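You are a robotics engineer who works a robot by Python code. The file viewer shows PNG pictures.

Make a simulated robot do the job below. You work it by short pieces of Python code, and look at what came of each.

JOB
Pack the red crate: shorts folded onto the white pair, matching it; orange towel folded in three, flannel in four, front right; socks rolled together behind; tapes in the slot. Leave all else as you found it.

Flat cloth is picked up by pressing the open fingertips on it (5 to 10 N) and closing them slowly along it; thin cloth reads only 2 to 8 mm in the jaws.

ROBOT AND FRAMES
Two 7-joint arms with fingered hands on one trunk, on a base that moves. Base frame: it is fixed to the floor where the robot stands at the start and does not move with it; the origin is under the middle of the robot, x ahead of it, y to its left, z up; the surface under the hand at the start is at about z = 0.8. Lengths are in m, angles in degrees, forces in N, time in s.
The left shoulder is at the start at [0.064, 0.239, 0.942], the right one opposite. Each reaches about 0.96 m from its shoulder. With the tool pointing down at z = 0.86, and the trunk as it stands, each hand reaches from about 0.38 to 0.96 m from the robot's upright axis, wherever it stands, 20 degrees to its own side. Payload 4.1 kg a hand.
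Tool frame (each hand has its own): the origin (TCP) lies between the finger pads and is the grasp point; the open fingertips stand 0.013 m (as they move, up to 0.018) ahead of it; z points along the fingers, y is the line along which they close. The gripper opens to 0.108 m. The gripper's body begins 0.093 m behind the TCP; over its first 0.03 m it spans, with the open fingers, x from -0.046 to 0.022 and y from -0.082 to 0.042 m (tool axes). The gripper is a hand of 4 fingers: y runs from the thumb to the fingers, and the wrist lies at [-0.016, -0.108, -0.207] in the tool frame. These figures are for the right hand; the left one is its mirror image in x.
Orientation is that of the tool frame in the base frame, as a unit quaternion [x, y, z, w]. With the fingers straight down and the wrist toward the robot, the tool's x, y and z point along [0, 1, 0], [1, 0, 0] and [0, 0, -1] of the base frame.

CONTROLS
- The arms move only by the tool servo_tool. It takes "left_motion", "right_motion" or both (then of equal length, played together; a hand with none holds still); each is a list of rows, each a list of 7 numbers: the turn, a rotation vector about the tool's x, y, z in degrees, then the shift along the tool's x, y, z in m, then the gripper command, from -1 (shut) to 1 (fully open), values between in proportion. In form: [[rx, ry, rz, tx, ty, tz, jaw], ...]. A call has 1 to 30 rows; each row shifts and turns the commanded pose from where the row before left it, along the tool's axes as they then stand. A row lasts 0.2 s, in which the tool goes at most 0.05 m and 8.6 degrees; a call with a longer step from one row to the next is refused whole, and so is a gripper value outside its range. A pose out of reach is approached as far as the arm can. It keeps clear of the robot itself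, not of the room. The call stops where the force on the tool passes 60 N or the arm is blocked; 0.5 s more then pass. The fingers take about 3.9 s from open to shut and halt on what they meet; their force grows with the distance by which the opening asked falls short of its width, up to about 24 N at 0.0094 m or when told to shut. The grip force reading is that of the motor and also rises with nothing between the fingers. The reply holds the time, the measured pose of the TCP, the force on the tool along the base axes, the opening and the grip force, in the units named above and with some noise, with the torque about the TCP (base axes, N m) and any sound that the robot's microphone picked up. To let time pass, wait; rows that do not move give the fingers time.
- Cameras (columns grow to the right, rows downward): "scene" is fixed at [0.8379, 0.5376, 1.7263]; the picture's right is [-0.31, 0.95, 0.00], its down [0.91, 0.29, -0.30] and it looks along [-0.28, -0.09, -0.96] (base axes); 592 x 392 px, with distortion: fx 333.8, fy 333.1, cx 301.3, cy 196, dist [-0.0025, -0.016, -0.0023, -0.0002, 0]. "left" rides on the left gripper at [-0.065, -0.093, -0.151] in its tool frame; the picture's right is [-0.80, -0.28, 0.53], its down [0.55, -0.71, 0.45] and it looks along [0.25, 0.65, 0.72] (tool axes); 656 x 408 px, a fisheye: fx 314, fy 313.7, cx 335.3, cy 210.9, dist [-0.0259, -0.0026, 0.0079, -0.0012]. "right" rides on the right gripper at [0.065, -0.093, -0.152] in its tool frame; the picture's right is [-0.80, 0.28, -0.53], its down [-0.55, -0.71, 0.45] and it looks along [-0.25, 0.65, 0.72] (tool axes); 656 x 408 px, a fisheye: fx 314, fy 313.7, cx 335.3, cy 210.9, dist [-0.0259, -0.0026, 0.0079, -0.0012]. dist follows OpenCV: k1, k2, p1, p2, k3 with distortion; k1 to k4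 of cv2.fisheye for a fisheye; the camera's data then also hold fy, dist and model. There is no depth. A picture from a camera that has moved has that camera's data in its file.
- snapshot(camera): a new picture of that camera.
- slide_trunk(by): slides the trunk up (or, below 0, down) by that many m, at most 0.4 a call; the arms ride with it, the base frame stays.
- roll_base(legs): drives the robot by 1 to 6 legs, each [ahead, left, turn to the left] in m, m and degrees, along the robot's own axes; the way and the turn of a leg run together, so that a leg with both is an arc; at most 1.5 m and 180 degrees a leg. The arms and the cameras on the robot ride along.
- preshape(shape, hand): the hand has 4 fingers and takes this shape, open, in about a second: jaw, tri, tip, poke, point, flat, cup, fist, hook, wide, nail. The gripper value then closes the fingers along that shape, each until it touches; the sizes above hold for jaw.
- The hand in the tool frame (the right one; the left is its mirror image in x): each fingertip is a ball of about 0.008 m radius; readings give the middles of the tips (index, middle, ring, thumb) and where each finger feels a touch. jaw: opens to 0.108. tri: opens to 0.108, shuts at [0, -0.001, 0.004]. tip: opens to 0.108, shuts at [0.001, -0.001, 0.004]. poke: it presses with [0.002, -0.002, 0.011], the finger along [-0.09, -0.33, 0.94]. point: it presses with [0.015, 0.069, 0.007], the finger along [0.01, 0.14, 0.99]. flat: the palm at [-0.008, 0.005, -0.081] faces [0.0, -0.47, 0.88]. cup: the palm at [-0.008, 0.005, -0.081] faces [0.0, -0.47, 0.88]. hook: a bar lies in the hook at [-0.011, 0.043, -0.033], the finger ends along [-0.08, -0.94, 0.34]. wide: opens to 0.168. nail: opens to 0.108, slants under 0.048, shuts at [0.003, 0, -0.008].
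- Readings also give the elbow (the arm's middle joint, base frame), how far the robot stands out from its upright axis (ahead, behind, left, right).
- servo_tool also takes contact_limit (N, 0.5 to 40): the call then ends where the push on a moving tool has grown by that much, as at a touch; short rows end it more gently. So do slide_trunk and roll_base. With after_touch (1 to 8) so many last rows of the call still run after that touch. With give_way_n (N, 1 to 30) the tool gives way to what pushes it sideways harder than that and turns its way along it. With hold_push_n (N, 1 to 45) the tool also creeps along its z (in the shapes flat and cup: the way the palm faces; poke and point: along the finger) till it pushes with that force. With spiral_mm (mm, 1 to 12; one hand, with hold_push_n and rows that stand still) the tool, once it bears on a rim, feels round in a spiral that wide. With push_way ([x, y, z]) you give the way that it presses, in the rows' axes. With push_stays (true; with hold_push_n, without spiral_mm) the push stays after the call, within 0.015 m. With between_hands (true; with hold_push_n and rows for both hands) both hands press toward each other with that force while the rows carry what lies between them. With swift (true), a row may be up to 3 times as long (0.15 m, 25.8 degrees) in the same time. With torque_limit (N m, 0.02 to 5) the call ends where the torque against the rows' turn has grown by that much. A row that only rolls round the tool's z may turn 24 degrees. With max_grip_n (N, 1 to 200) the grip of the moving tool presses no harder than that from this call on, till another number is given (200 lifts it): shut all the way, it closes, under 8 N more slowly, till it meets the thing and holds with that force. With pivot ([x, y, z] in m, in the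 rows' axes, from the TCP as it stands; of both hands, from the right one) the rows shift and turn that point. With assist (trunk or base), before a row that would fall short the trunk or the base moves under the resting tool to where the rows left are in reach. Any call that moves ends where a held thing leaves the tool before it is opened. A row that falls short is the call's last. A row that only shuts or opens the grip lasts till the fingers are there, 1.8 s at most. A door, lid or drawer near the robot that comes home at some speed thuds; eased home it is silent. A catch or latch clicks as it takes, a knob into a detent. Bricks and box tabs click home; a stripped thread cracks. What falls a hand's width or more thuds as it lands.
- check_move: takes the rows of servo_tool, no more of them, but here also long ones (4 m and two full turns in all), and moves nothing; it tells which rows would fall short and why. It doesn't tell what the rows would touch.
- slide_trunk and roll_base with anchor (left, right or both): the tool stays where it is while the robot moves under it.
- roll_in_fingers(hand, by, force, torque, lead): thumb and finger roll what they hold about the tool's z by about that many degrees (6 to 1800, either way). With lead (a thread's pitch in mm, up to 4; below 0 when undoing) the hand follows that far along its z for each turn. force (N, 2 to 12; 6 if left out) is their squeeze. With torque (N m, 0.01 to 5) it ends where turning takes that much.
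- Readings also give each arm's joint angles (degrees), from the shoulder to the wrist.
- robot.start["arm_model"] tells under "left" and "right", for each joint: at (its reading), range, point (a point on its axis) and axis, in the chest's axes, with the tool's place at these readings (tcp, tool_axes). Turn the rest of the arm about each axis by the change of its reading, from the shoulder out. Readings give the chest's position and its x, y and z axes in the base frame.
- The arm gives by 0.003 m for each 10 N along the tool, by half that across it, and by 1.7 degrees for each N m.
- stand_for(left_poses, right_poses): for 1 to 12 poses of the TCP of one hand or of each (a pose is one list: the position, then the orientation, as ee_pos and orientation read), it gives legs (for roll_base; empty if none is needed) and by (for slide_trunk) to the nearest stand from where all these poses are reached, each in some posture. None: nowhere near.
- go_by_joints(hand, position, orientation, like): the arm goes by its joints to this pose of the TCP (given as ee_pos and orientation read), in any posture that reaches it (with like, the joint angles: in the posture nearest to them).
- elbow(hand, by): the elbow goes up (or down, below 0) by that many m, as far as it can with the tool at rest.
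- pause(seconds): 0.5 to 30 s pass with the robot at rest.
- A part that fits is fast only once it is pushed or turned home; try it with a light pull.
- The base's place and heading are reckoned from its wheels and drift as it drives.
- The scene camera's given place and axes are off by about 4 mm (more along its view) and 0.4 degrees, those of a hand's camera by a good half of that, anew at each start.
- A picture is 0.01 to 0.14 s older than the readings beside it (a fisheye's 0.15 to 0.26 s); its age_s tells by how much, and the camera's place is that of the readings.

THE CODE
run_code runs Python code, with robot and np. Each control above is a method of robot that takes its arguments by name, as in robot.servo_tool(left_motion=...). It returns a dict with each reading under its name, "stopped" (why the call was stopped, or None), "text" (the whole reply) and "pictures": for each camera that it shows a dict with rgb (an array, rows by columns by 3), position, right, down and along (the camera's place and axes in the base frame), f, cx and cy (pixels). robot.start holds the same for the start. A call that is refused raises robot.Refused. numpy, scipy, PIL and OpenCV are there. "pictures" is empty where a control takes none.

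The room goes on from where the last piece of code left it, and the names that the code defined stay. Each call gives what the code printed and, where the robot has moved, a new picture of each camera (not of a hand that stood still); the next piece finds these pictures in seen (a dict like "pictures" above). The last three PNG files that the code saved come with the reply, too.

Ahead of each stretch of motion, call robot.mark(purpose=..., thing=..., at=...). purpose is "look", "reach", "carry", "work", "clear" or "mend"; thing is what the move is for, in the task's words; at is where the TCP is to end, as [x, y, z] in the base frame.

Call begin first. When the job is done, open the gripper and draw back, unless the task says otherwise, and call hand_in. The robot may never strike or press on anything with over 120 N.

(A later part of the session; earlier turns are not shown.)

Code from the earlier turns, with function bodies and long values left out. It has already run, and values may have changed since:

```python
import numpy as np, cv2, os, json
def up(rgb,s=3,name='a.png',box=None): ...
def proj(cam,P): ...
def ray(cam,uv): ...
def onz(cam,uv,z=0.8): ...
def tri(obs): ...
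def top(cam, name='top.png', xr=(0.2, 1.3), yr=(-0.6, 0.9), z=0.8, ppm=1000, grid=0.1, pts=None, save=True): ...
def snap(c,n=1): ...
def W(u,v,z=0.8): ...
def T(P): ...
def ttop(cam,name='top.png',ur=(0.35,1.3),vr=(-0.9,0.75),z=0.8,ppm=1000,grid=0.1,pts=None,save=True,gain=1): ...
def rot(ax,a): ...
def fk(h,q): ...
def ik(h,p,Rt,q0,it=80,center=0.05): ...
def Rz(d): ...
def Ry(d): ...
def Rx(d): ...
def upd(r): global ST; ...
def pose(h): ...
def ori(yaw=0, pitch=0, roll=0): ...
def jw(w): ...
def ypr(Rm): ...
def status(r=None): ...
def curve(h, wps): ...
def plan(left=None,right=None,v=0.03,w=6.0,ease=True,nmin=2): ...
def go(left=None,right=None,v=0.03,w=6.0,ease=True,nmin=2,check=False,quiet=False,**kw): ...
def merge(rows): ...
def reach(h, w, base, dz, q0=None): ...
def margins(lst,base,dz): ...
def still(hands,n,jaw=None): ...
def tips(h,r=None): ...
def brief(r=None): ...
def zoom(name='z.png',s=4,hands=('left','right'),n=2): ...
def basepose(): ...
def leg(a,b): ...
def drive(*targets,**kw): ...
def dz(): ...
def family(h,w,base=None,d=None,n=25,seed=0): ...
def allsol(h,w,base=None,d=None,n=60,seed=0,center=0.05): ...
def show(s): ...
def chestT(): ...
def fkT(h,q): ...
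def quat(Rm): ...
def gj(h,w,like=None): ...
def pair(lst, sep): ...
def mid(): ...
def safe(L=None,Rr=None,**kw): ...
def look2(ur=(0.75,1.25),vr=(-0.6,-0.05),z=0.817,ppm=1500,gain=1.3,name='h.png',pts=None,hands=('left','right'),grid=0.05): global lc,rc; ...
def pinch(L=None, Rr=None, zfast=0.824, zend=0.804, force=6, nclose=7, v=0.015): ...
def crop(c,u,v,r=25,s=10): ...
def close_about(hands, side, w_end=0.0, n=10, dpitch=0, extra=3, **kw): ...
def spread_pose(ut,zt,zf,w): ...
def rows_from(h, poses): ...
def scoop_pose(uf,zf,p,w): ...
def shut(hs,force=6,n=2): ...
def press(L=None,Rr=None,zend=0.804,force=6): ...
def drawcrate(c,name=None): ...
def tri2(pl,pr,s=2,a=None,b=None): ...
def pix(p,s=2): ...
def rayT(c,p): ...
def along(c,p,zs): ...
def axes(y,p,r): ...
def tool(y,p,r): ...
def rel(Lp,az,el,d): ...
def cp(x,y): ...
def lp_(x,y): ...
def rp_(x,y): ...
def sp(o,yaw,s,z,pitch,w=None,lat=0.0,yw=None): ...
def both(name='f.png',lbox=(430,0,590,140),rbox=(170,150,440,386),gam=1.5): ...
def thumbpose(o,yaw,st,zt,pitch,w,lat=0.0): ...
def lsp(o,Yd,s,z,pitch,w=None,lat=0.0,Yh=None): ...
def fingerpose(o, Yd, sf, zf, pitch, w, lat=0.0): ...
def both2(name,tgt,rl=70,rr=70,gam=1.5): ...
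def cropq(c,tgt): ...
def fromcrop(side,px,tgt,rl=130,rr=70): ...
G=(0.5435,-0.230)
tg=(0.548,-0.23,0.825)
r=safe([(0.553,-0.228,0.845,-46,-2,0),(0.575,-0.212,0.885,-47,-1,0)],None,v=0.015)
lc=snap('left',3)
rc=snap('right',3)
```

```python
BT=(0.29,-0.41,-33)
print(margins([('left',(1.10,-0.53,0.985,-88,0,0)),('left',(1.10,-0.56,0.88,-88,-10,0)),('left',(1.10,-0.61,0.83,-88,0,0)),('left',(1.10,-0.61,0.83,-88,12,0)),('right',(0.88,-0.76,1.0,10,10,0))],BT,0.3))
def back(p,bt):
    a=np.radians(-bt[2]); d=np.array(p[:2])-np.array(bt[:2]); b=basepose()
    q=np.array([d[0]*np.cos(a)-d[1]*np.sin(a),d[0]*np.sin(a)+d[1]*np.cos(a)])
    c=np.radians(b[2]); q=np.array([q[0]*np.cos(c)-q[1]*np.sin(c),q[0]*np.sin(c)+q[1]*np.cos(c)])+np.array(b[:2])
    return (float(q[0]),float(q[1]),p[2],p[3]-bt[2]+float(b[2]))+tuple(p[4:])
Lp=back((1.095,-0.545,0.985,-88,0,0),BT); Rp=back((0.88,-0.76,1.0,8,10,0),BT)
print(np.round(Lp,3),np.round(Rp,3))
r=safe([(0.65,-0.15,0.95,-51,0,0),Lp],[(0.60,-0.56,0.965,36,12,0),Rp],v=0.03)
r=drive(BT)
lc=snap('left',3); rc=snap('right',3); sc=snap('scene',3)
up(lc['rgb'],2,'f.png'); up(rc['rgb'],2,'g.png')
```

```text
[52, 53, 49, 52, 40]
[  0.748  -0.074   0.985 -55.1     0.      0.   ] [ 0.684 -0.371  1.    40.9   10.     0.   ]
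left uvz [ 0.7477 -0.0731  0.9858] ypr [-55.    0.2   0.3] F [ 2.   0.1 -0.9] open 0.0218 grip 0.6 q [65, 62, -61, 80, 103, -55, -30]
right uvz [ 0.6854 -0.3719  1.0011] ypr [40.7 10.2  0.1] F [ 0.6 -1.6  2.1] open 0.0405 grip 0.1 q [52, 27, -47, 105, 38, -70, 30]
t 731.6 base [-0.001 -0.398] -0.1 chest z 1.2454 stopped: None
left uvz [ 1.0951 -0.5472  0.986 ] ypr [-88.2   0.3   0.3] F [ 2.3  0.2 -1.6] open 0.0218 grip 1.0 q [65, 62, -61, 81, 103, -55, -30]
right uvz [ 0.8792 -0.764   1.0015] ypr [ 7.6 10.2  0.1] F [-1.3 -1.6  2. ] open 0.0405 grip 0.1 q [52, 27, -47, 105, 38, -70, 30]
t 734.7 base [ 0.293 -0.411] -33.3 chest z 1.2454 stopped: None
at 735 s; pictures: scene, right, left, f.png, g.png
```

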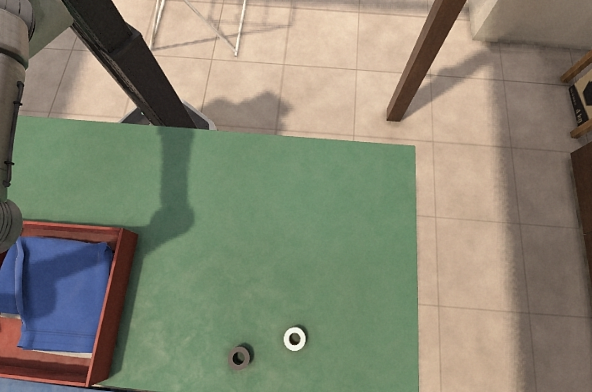

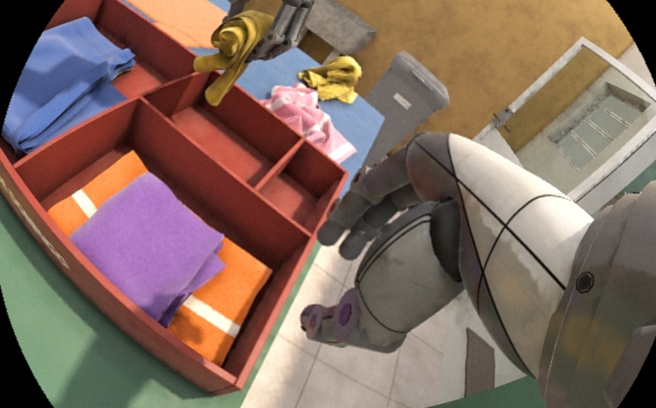

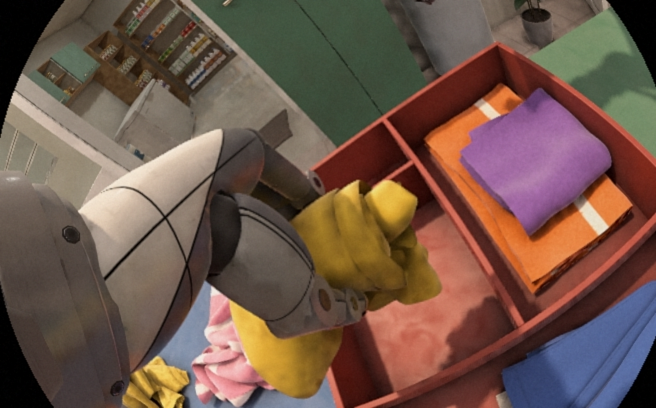

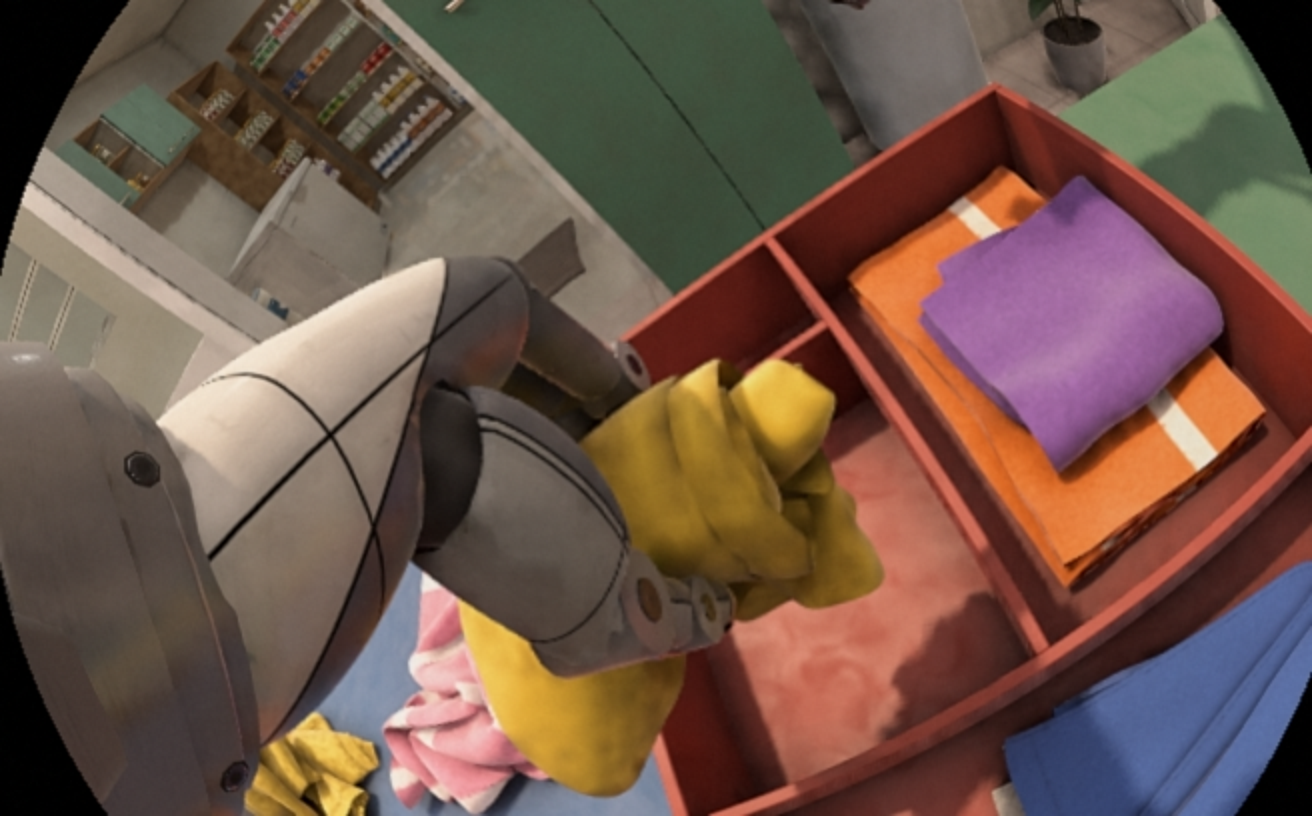

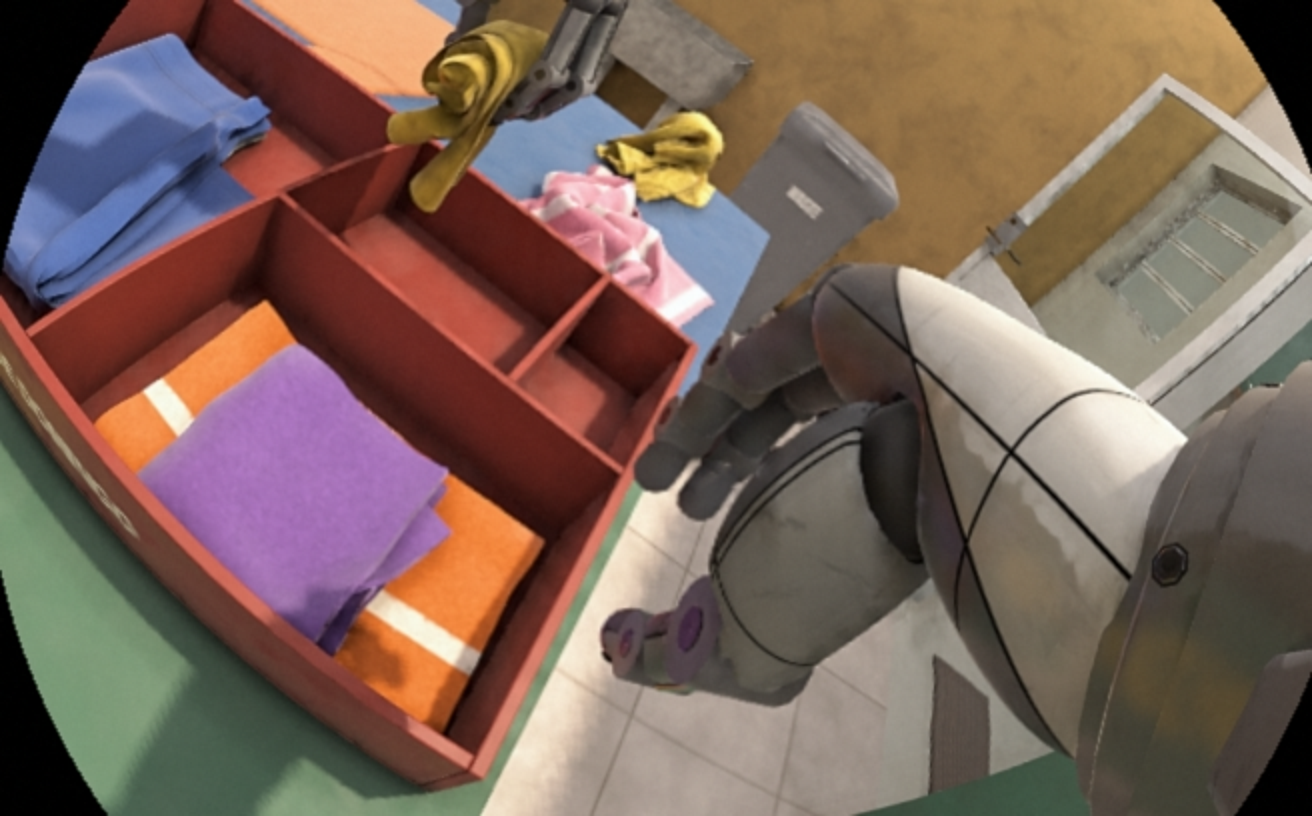

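```python
look2((0.95,1.25),(-0.82,-0.42),0.883,2200,1.2,'h.png',None,('left','right'),0.02)
for a,b in (((1040,655),(283,196)),((826,323),(512,378)),((768,237),(625,470)),((996,88),(478,778)),((880,575),(392,135)),((790,365),(465,65))):
    print(tri2(a,b,2))
for nm,p in (('outer cuff',(425,210)),('inner cuff',(392,135))):
    o,d=rayT(rc,(p[0]/2,p[1]/2)); print(nm,[ (o+d*(u-o[0])/d[0]).round(3).tolist() for u in (1.03,1.045,1.06)])
up(rc['rgb'],6,'f.png',(170,0,330,120))
```

```text
(array([ 1.0131, -0.4812,  0.8839]), 0.0003)
(array([ 1.0199, -0.6788,  0.8873]), 0.0014)
(array([ 1.0186, -0.7638,  0.8886]), 0.0023)
(array([ 0.8227, -0.7759,  0.8821]), 0.0024)
(array([ 1.049 , -0.5234,  0.9471]), 0.0002)
(array([ 1.0358, -0.5563,  1.0177]), 0.0015)
outer cuff [[1.03, -0.578, 0.933], [1.045, -0.571, 0.922], [1.06, -0.564, 0.911]]
inner cuff [[1.03, -0.536, 0.959], [1.045, -0.527, 0.95], [1.06, -0.517, 0.94]]
at 735 s; pictures: h.png, f.png
```

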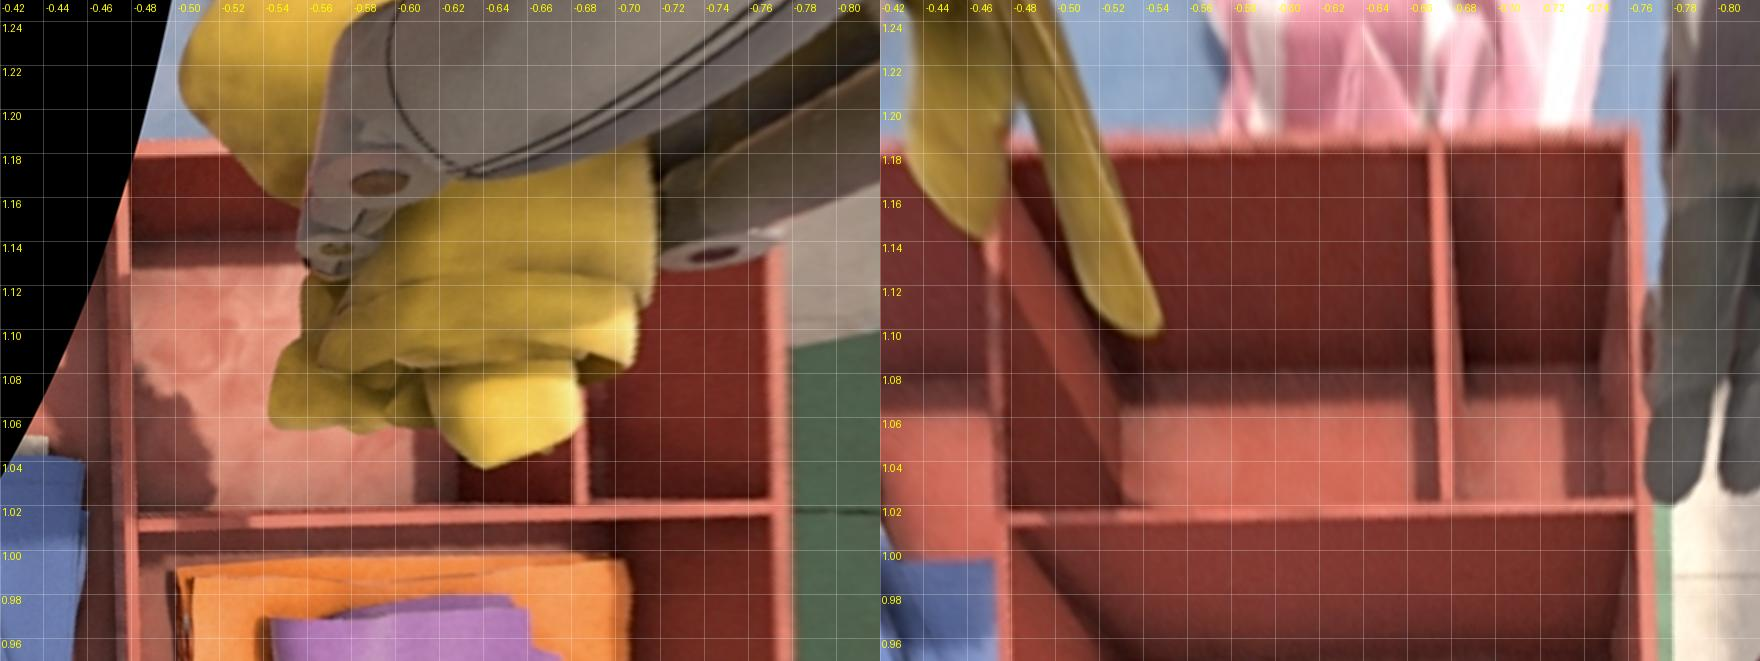

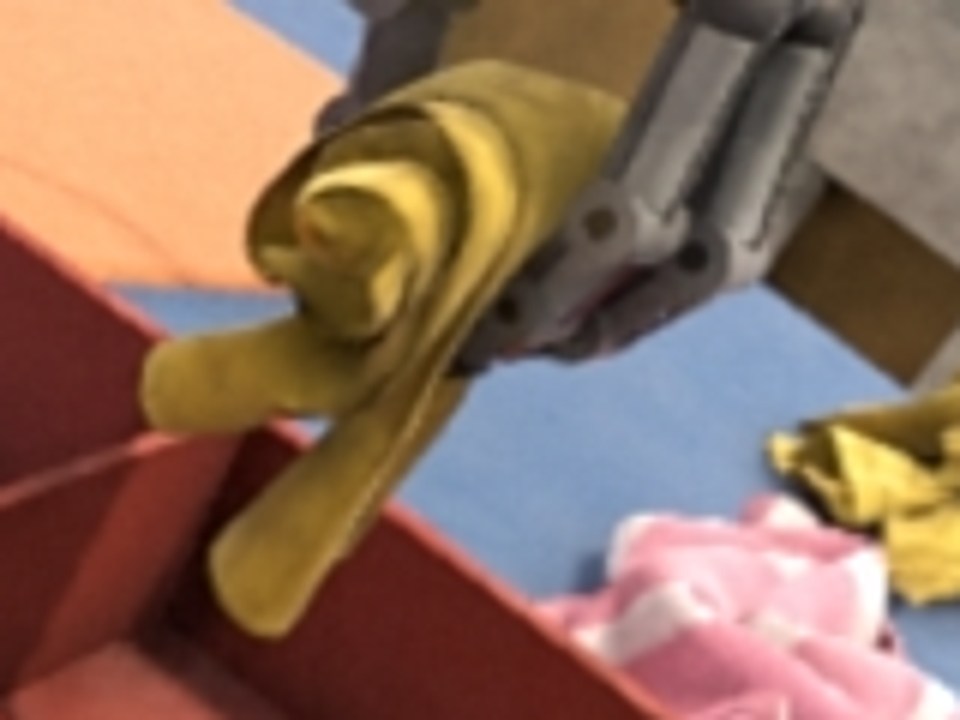

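```python
print(along(lc,(300,395),[0.97,0.985,1.0]))
r=safe([(1.089,-0.538,0.93,-84,-8,0),(1.087,-0.535,0.875,-82,-14,0)],None,v=0.02)
lc=snap('left',3); rc=snap('right',3)
tg=(1.09,-0.55,0.86)
both2('g.png',tg,170,70)
```

```text
[[1.156, -0.488, 0.97], [1.144, -0.485, 0.985], [1.132, -0.482, 1.0]]
left uvz [ 1.0867 -0.5352  0.8744] ypr [-81.9 -14.    0.2] F [ 1.8 -1.1  0.5] open 0.0218 grip 0.6 q [64, 55, -71, 76, 91, -55, -19]
right uvz [ 0.8793 -0.764   1.0014] ypr [ 7.6 10.2  0.1] F [-1.2 -0.9  1.4] open 0.0405 grip 0.1 q [52, 27, -47, 105, 38, -70, 30]
t 736.9 base [ 0.293 -0.411] -33.3 chest z 1.2449 stopped: None
at 737 s; pictures: scene, left, g.png
```

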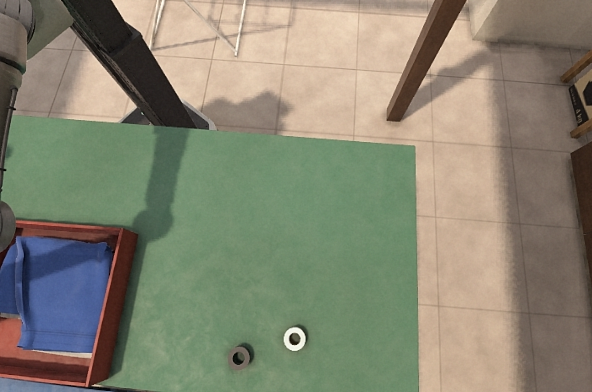

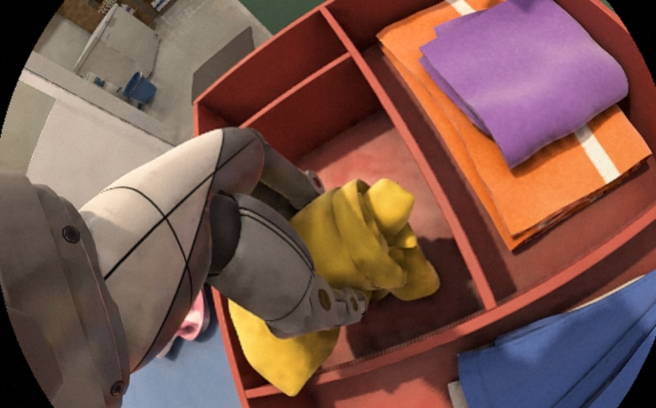

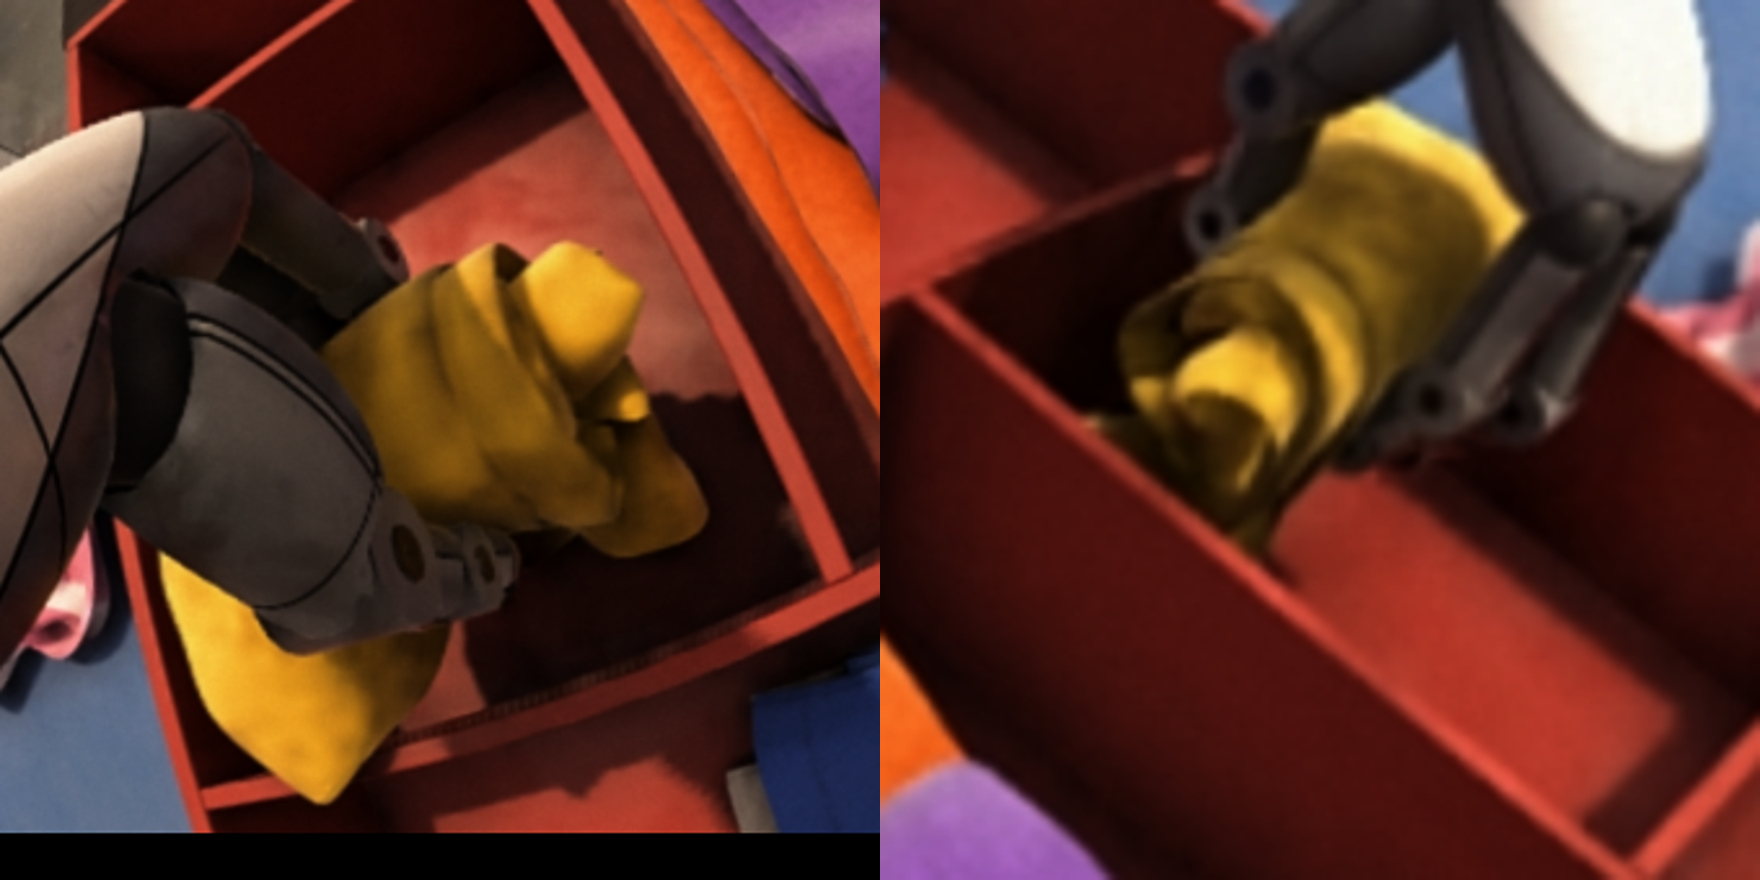

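```python
r=safe([(1.089,-0.558,0.868,-82,-13,0),(1.091,-0.582,0.853,-83,-7,0),(1.092,-0.597,0.836,-84,-1,0)],None,v=0.012)
lc=snap('left',3); rc=snap('right',3)
tg=(1.09,-0.585,0.84)
both2('g.png',tg,170,70,1.1)
```

```text
left uvz [ 1.0923 -0.5969  0.8358] ypr [-84.1  -1.1  -0.2] F [ 0.5 -0.9  0.5] open 0.0218 grip 0.3 q [59, 47, -65, 66, 95, -45, -31]
right uvz [ 0.8793 -0.7641  1.0013] ypr [ 7.6 10.2  0.1] F [-1.5 -0.6  1.5] open 0.0405 grip 0.1 q [52, 27, -47, 105, 38, -70, 30]
t 739.4 base [ 0.293 -0.411] -33.3 chest z 1.245 stopped: None
at 739 s; pictures: scene, left, g.png
```

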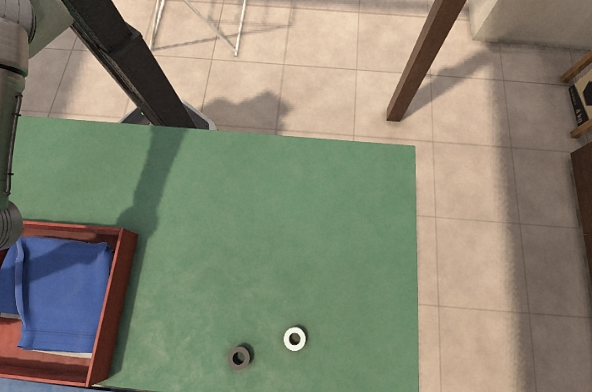

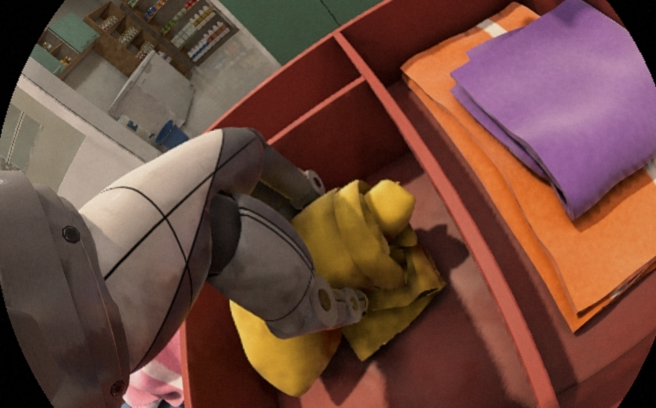

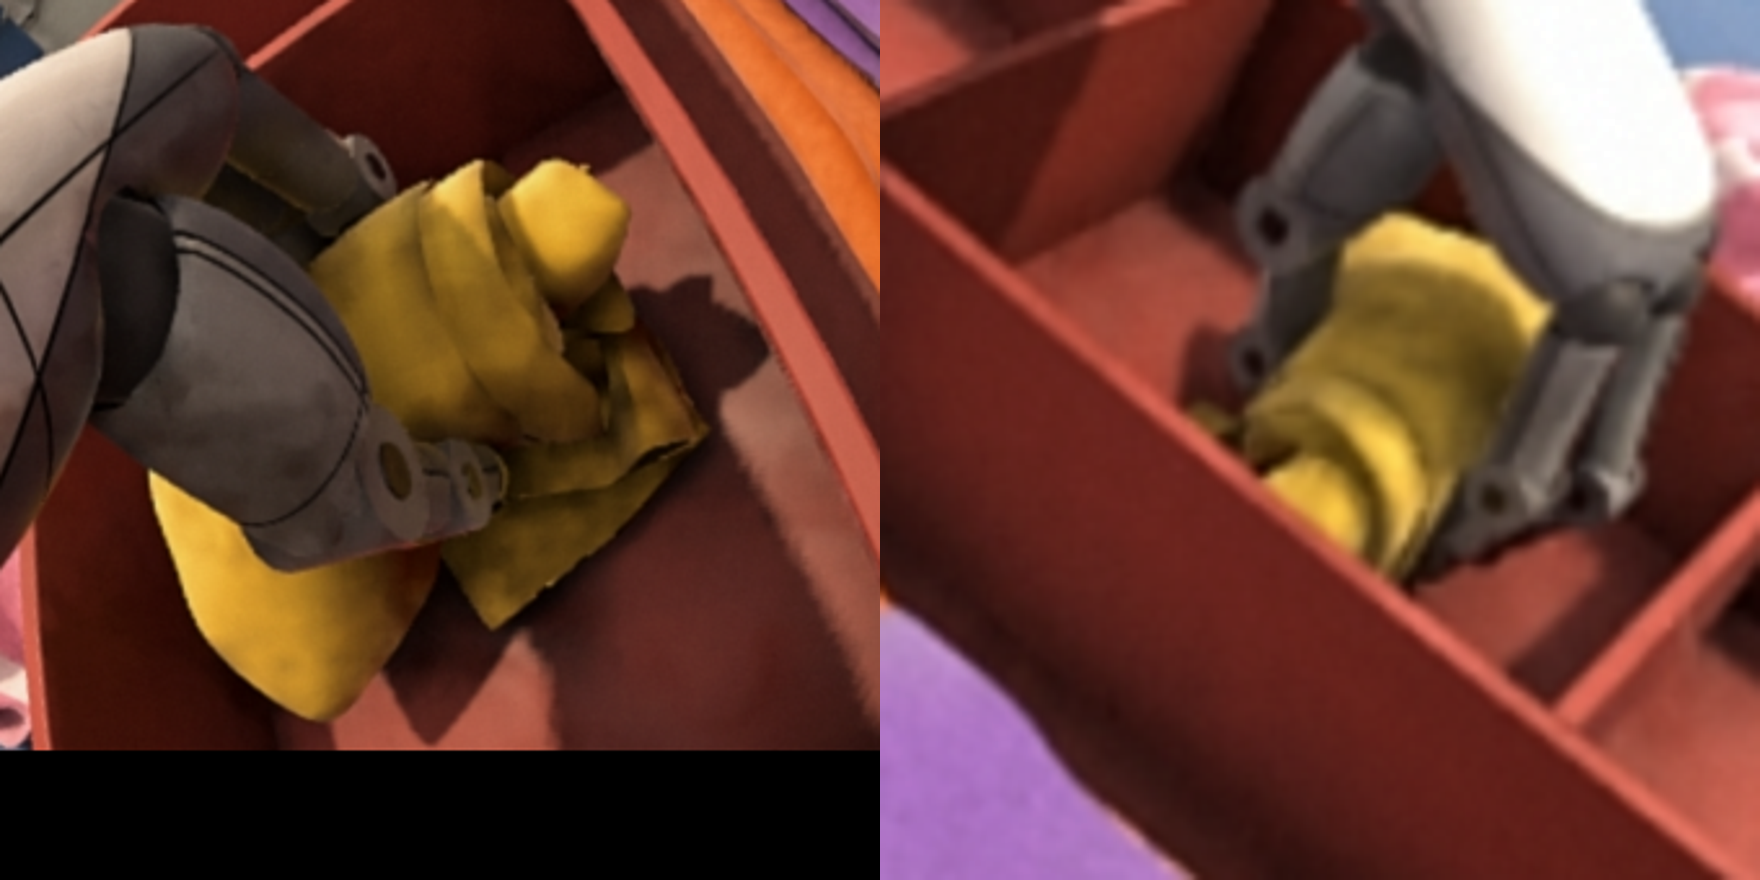

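```python
def hit(c,p,ax,val):
    o,d=rayT(c,p); return (o+d*(val-o[ax])/d[ax]).round(4)
print(hit(lc,fromcrop('l',(560,120),tg,170,70),1,-0.677), hit(lc,fromcrop('l',(620,88),tg,170,70),1,-0.677))
print(hit(lc,fromcrop('l',(275,735),tg,170,70),0,1.177))
print(hit(rc,fromcrop('r',(1040,250),tg,170,70),1,-0.479),hit(rc,fromcrop('r',(1640,520),tg,170,70),0,1.179))
print(tips('left'))
up((255*(lc['rgb']/255.)**0.7),3,'f.png',(180,20,600,408))
```

```text
[ 1.0415 -0.677   0.8111] [ 1.0211 -0.677   0.8101]
[ 1.177  -0.5334  0.8109]
[ 1.104  -0.479   0.8149] [ 1.179  -0.6431  0.813 ]
[[ 1.0851 -0.6166  0.8312]
 [ 1.1047 -0.6138  0.8312]
 [ 1.1217 -0.6078  0.8347]
 [ 1.0913 -0.5768  0.8328]]
at 739 s; pictures: f.png
```

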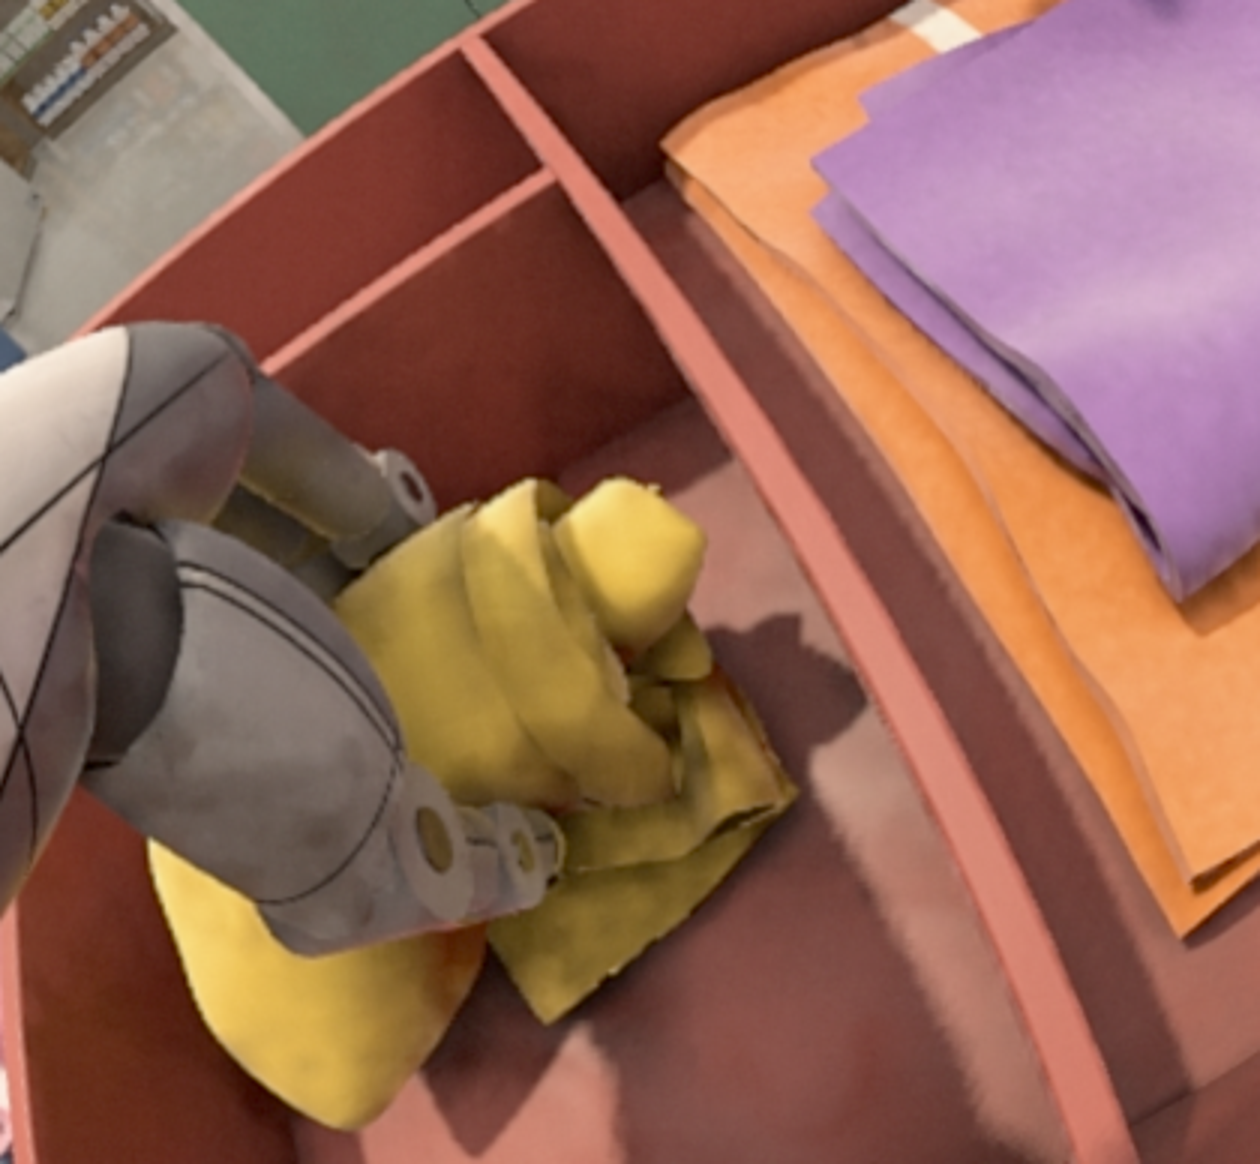

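```python
O7=(1.094,-0.6145);Y7=96
Wp=[fingerpose(O7,Y7,0.0,0.8295,3,0.024),fingerpose(O7,Y7,-0.001,0.838,9,0.046),fingerpose(O7,Y7,-0.002,0.850,13,0.076)]
print(np.round(Wp,3))
robot.mark(purpose='clear',thing='rolled socks',at=W(*Wp[-1][:3]).tolist())
r=safe(Wp,None,v=0.004,w=2)
lc=snap('left',3); rc=snap('right',3)
tg=(1.09,-0.585,0.84)
both2('g.png',tg,170,70,0.9)
print(tips('left'))
```

```text
[[ 1.092e+00 -5.940e-01  8.330e-01 -8.400e+01  3.000e+00  0.000e+00
   2.400e-02]
 [ 1.091e+00 -5.840e-01  8.380e-01 -8.400e+01  9.000e+00  0.000e+00
   4.600e-02]
 [ 1.089e+00 -5.710e-01  8.440e-01 -8.400e+01  1.300e+01  0.000e+00
   7.600e-02]]
left uvz [ 1.0899 -0.5714  0.8446] ypr [-84.1  13.   -0.2] F [ 1.3 -0.   0.2] open 0.068 grip 0.0 q [49, 53, -54, 73, 104, -38, -43]
right uvz [ 0.8793 -0.7641  1.0013] ypr [ 7.6 10.2  0.1] F [-1.4 -0.7  1.4] open 0.0405 grip 0.2 q [52, 27, -47, 105, 38, -70, 30]
t 742.1 base [ 0.293 -0.411] -33.3 chest z 1.2449 stopped: None
[[ 1.0849 -0.6134  0.8507]
 [ 1.1043 -0.6126  0.8503]
 [ 1.1226 -0.6104  0.8538]
 [ 1.0913 -0.5307  0.8319]]
at 742 s; pictures: scene, left, g.png
```

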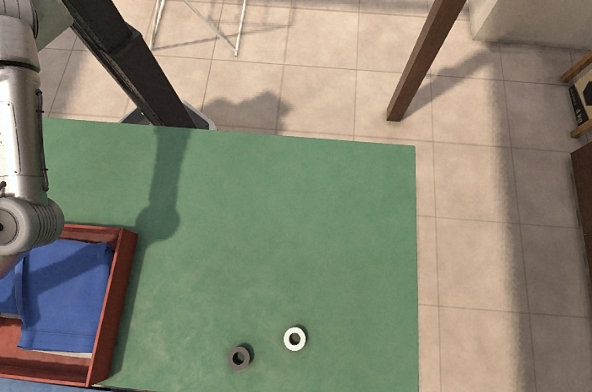

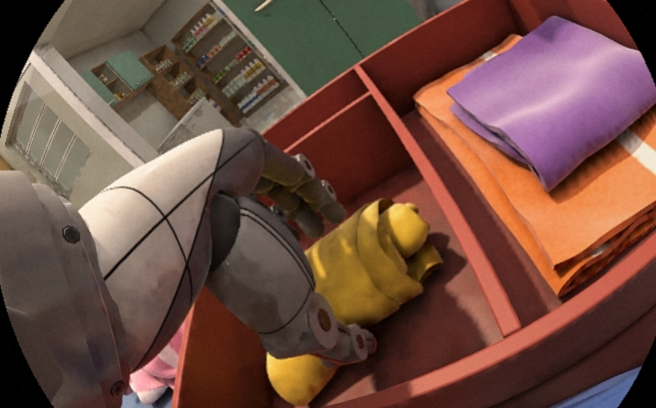

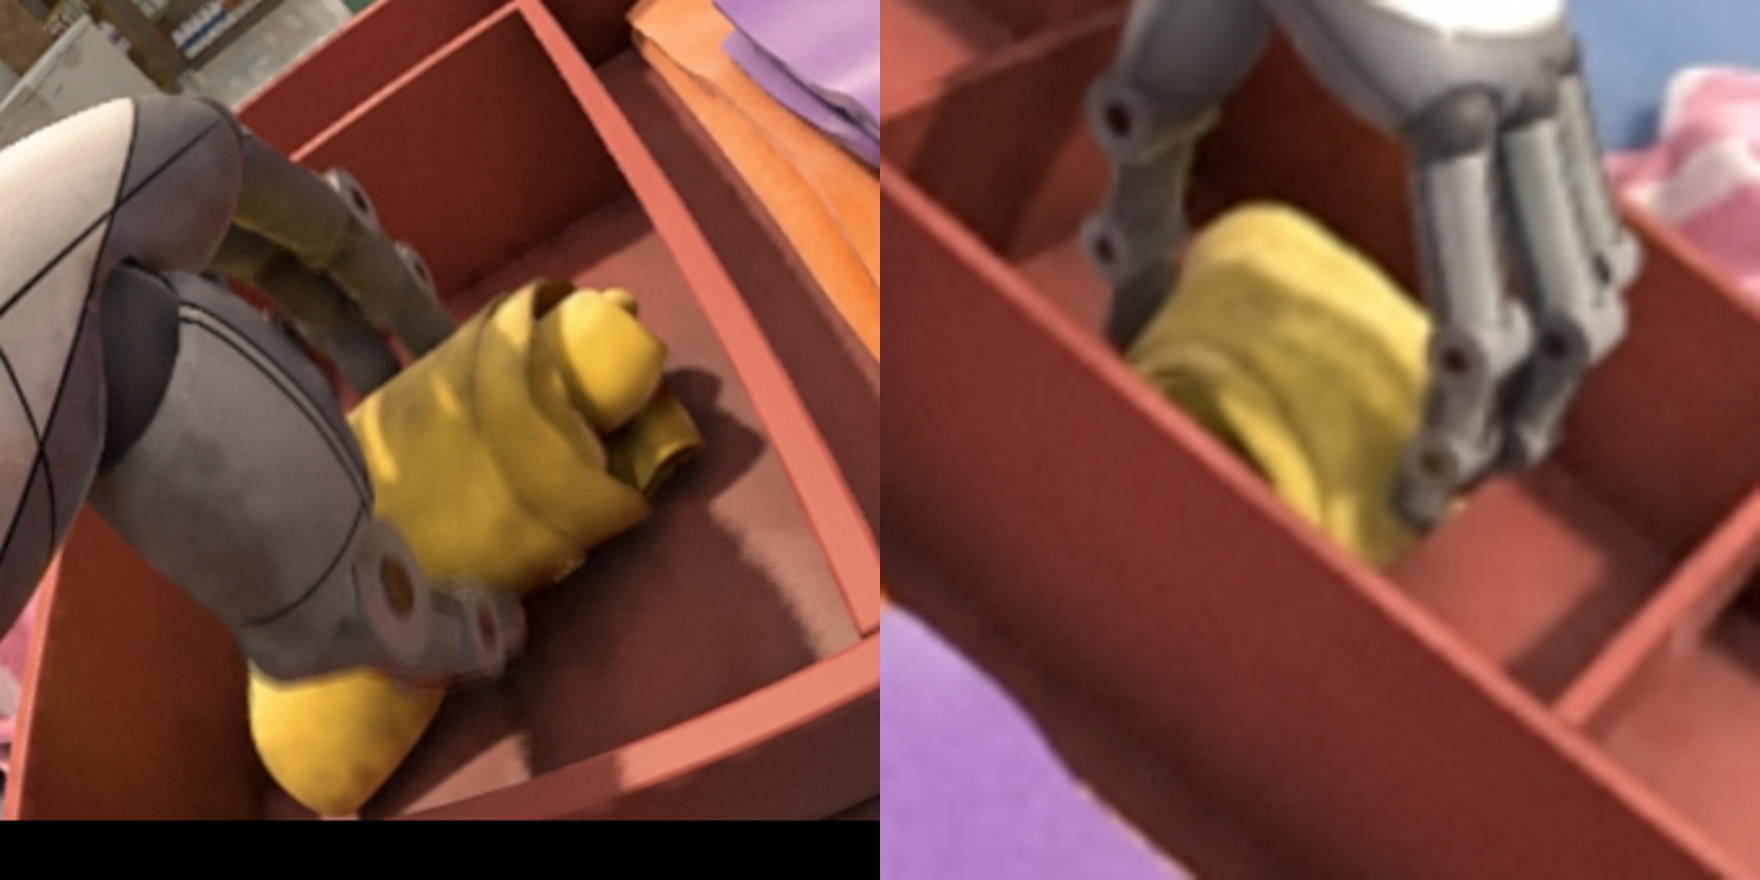

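```python
robot.mark(purpose='clear',thing='rolled socks',at=W(1.075,-0.53,0.97).tolist())
r=safe([(1.09,-0.572,0.849,-84,7,0,0.086),(1.09,-0.572,0.90,-82,3,0,0.086),(1.075,-0.54,0.965,-74,0,0,0.07)],None,v=0.014,w=3)
lc=snap('left',3); rc=snap('right',3)
up((255*(lc['rgb']/255.)**0.8),2,'f.png'); up((255*(rc['rgb']/255.)**0.8),3,'g.png',(0,0,420,408))
ttop(lc,'h.png',(0.98,1.22),(-0.72,-0.44),0.835,3300,0.02)
```

```text
left uvz [ 1.0743 -0.5396  0.9652] ypr [-73.7   0.3   0.3] F [ 0.8 -0.2 -1. ] open 0.0704 grip 0.0 q [61, 67, -66, 94, 86, -45, -2]
right uvz [ 0.8792 -0.7641  1.0013] ypr [ 7.6 10.2  0.1] F [-2.2 -0.6  1.6] open 0.0405 grip 0.1 q [52, 27, -47, 105, 38, -70, 30]
t 745.6 base [ 0.293 -0.411] -33.3 chest z 1.2444 stopped: None
at 746 s; pictures: scene, left, f.png, g.png, h.png
```

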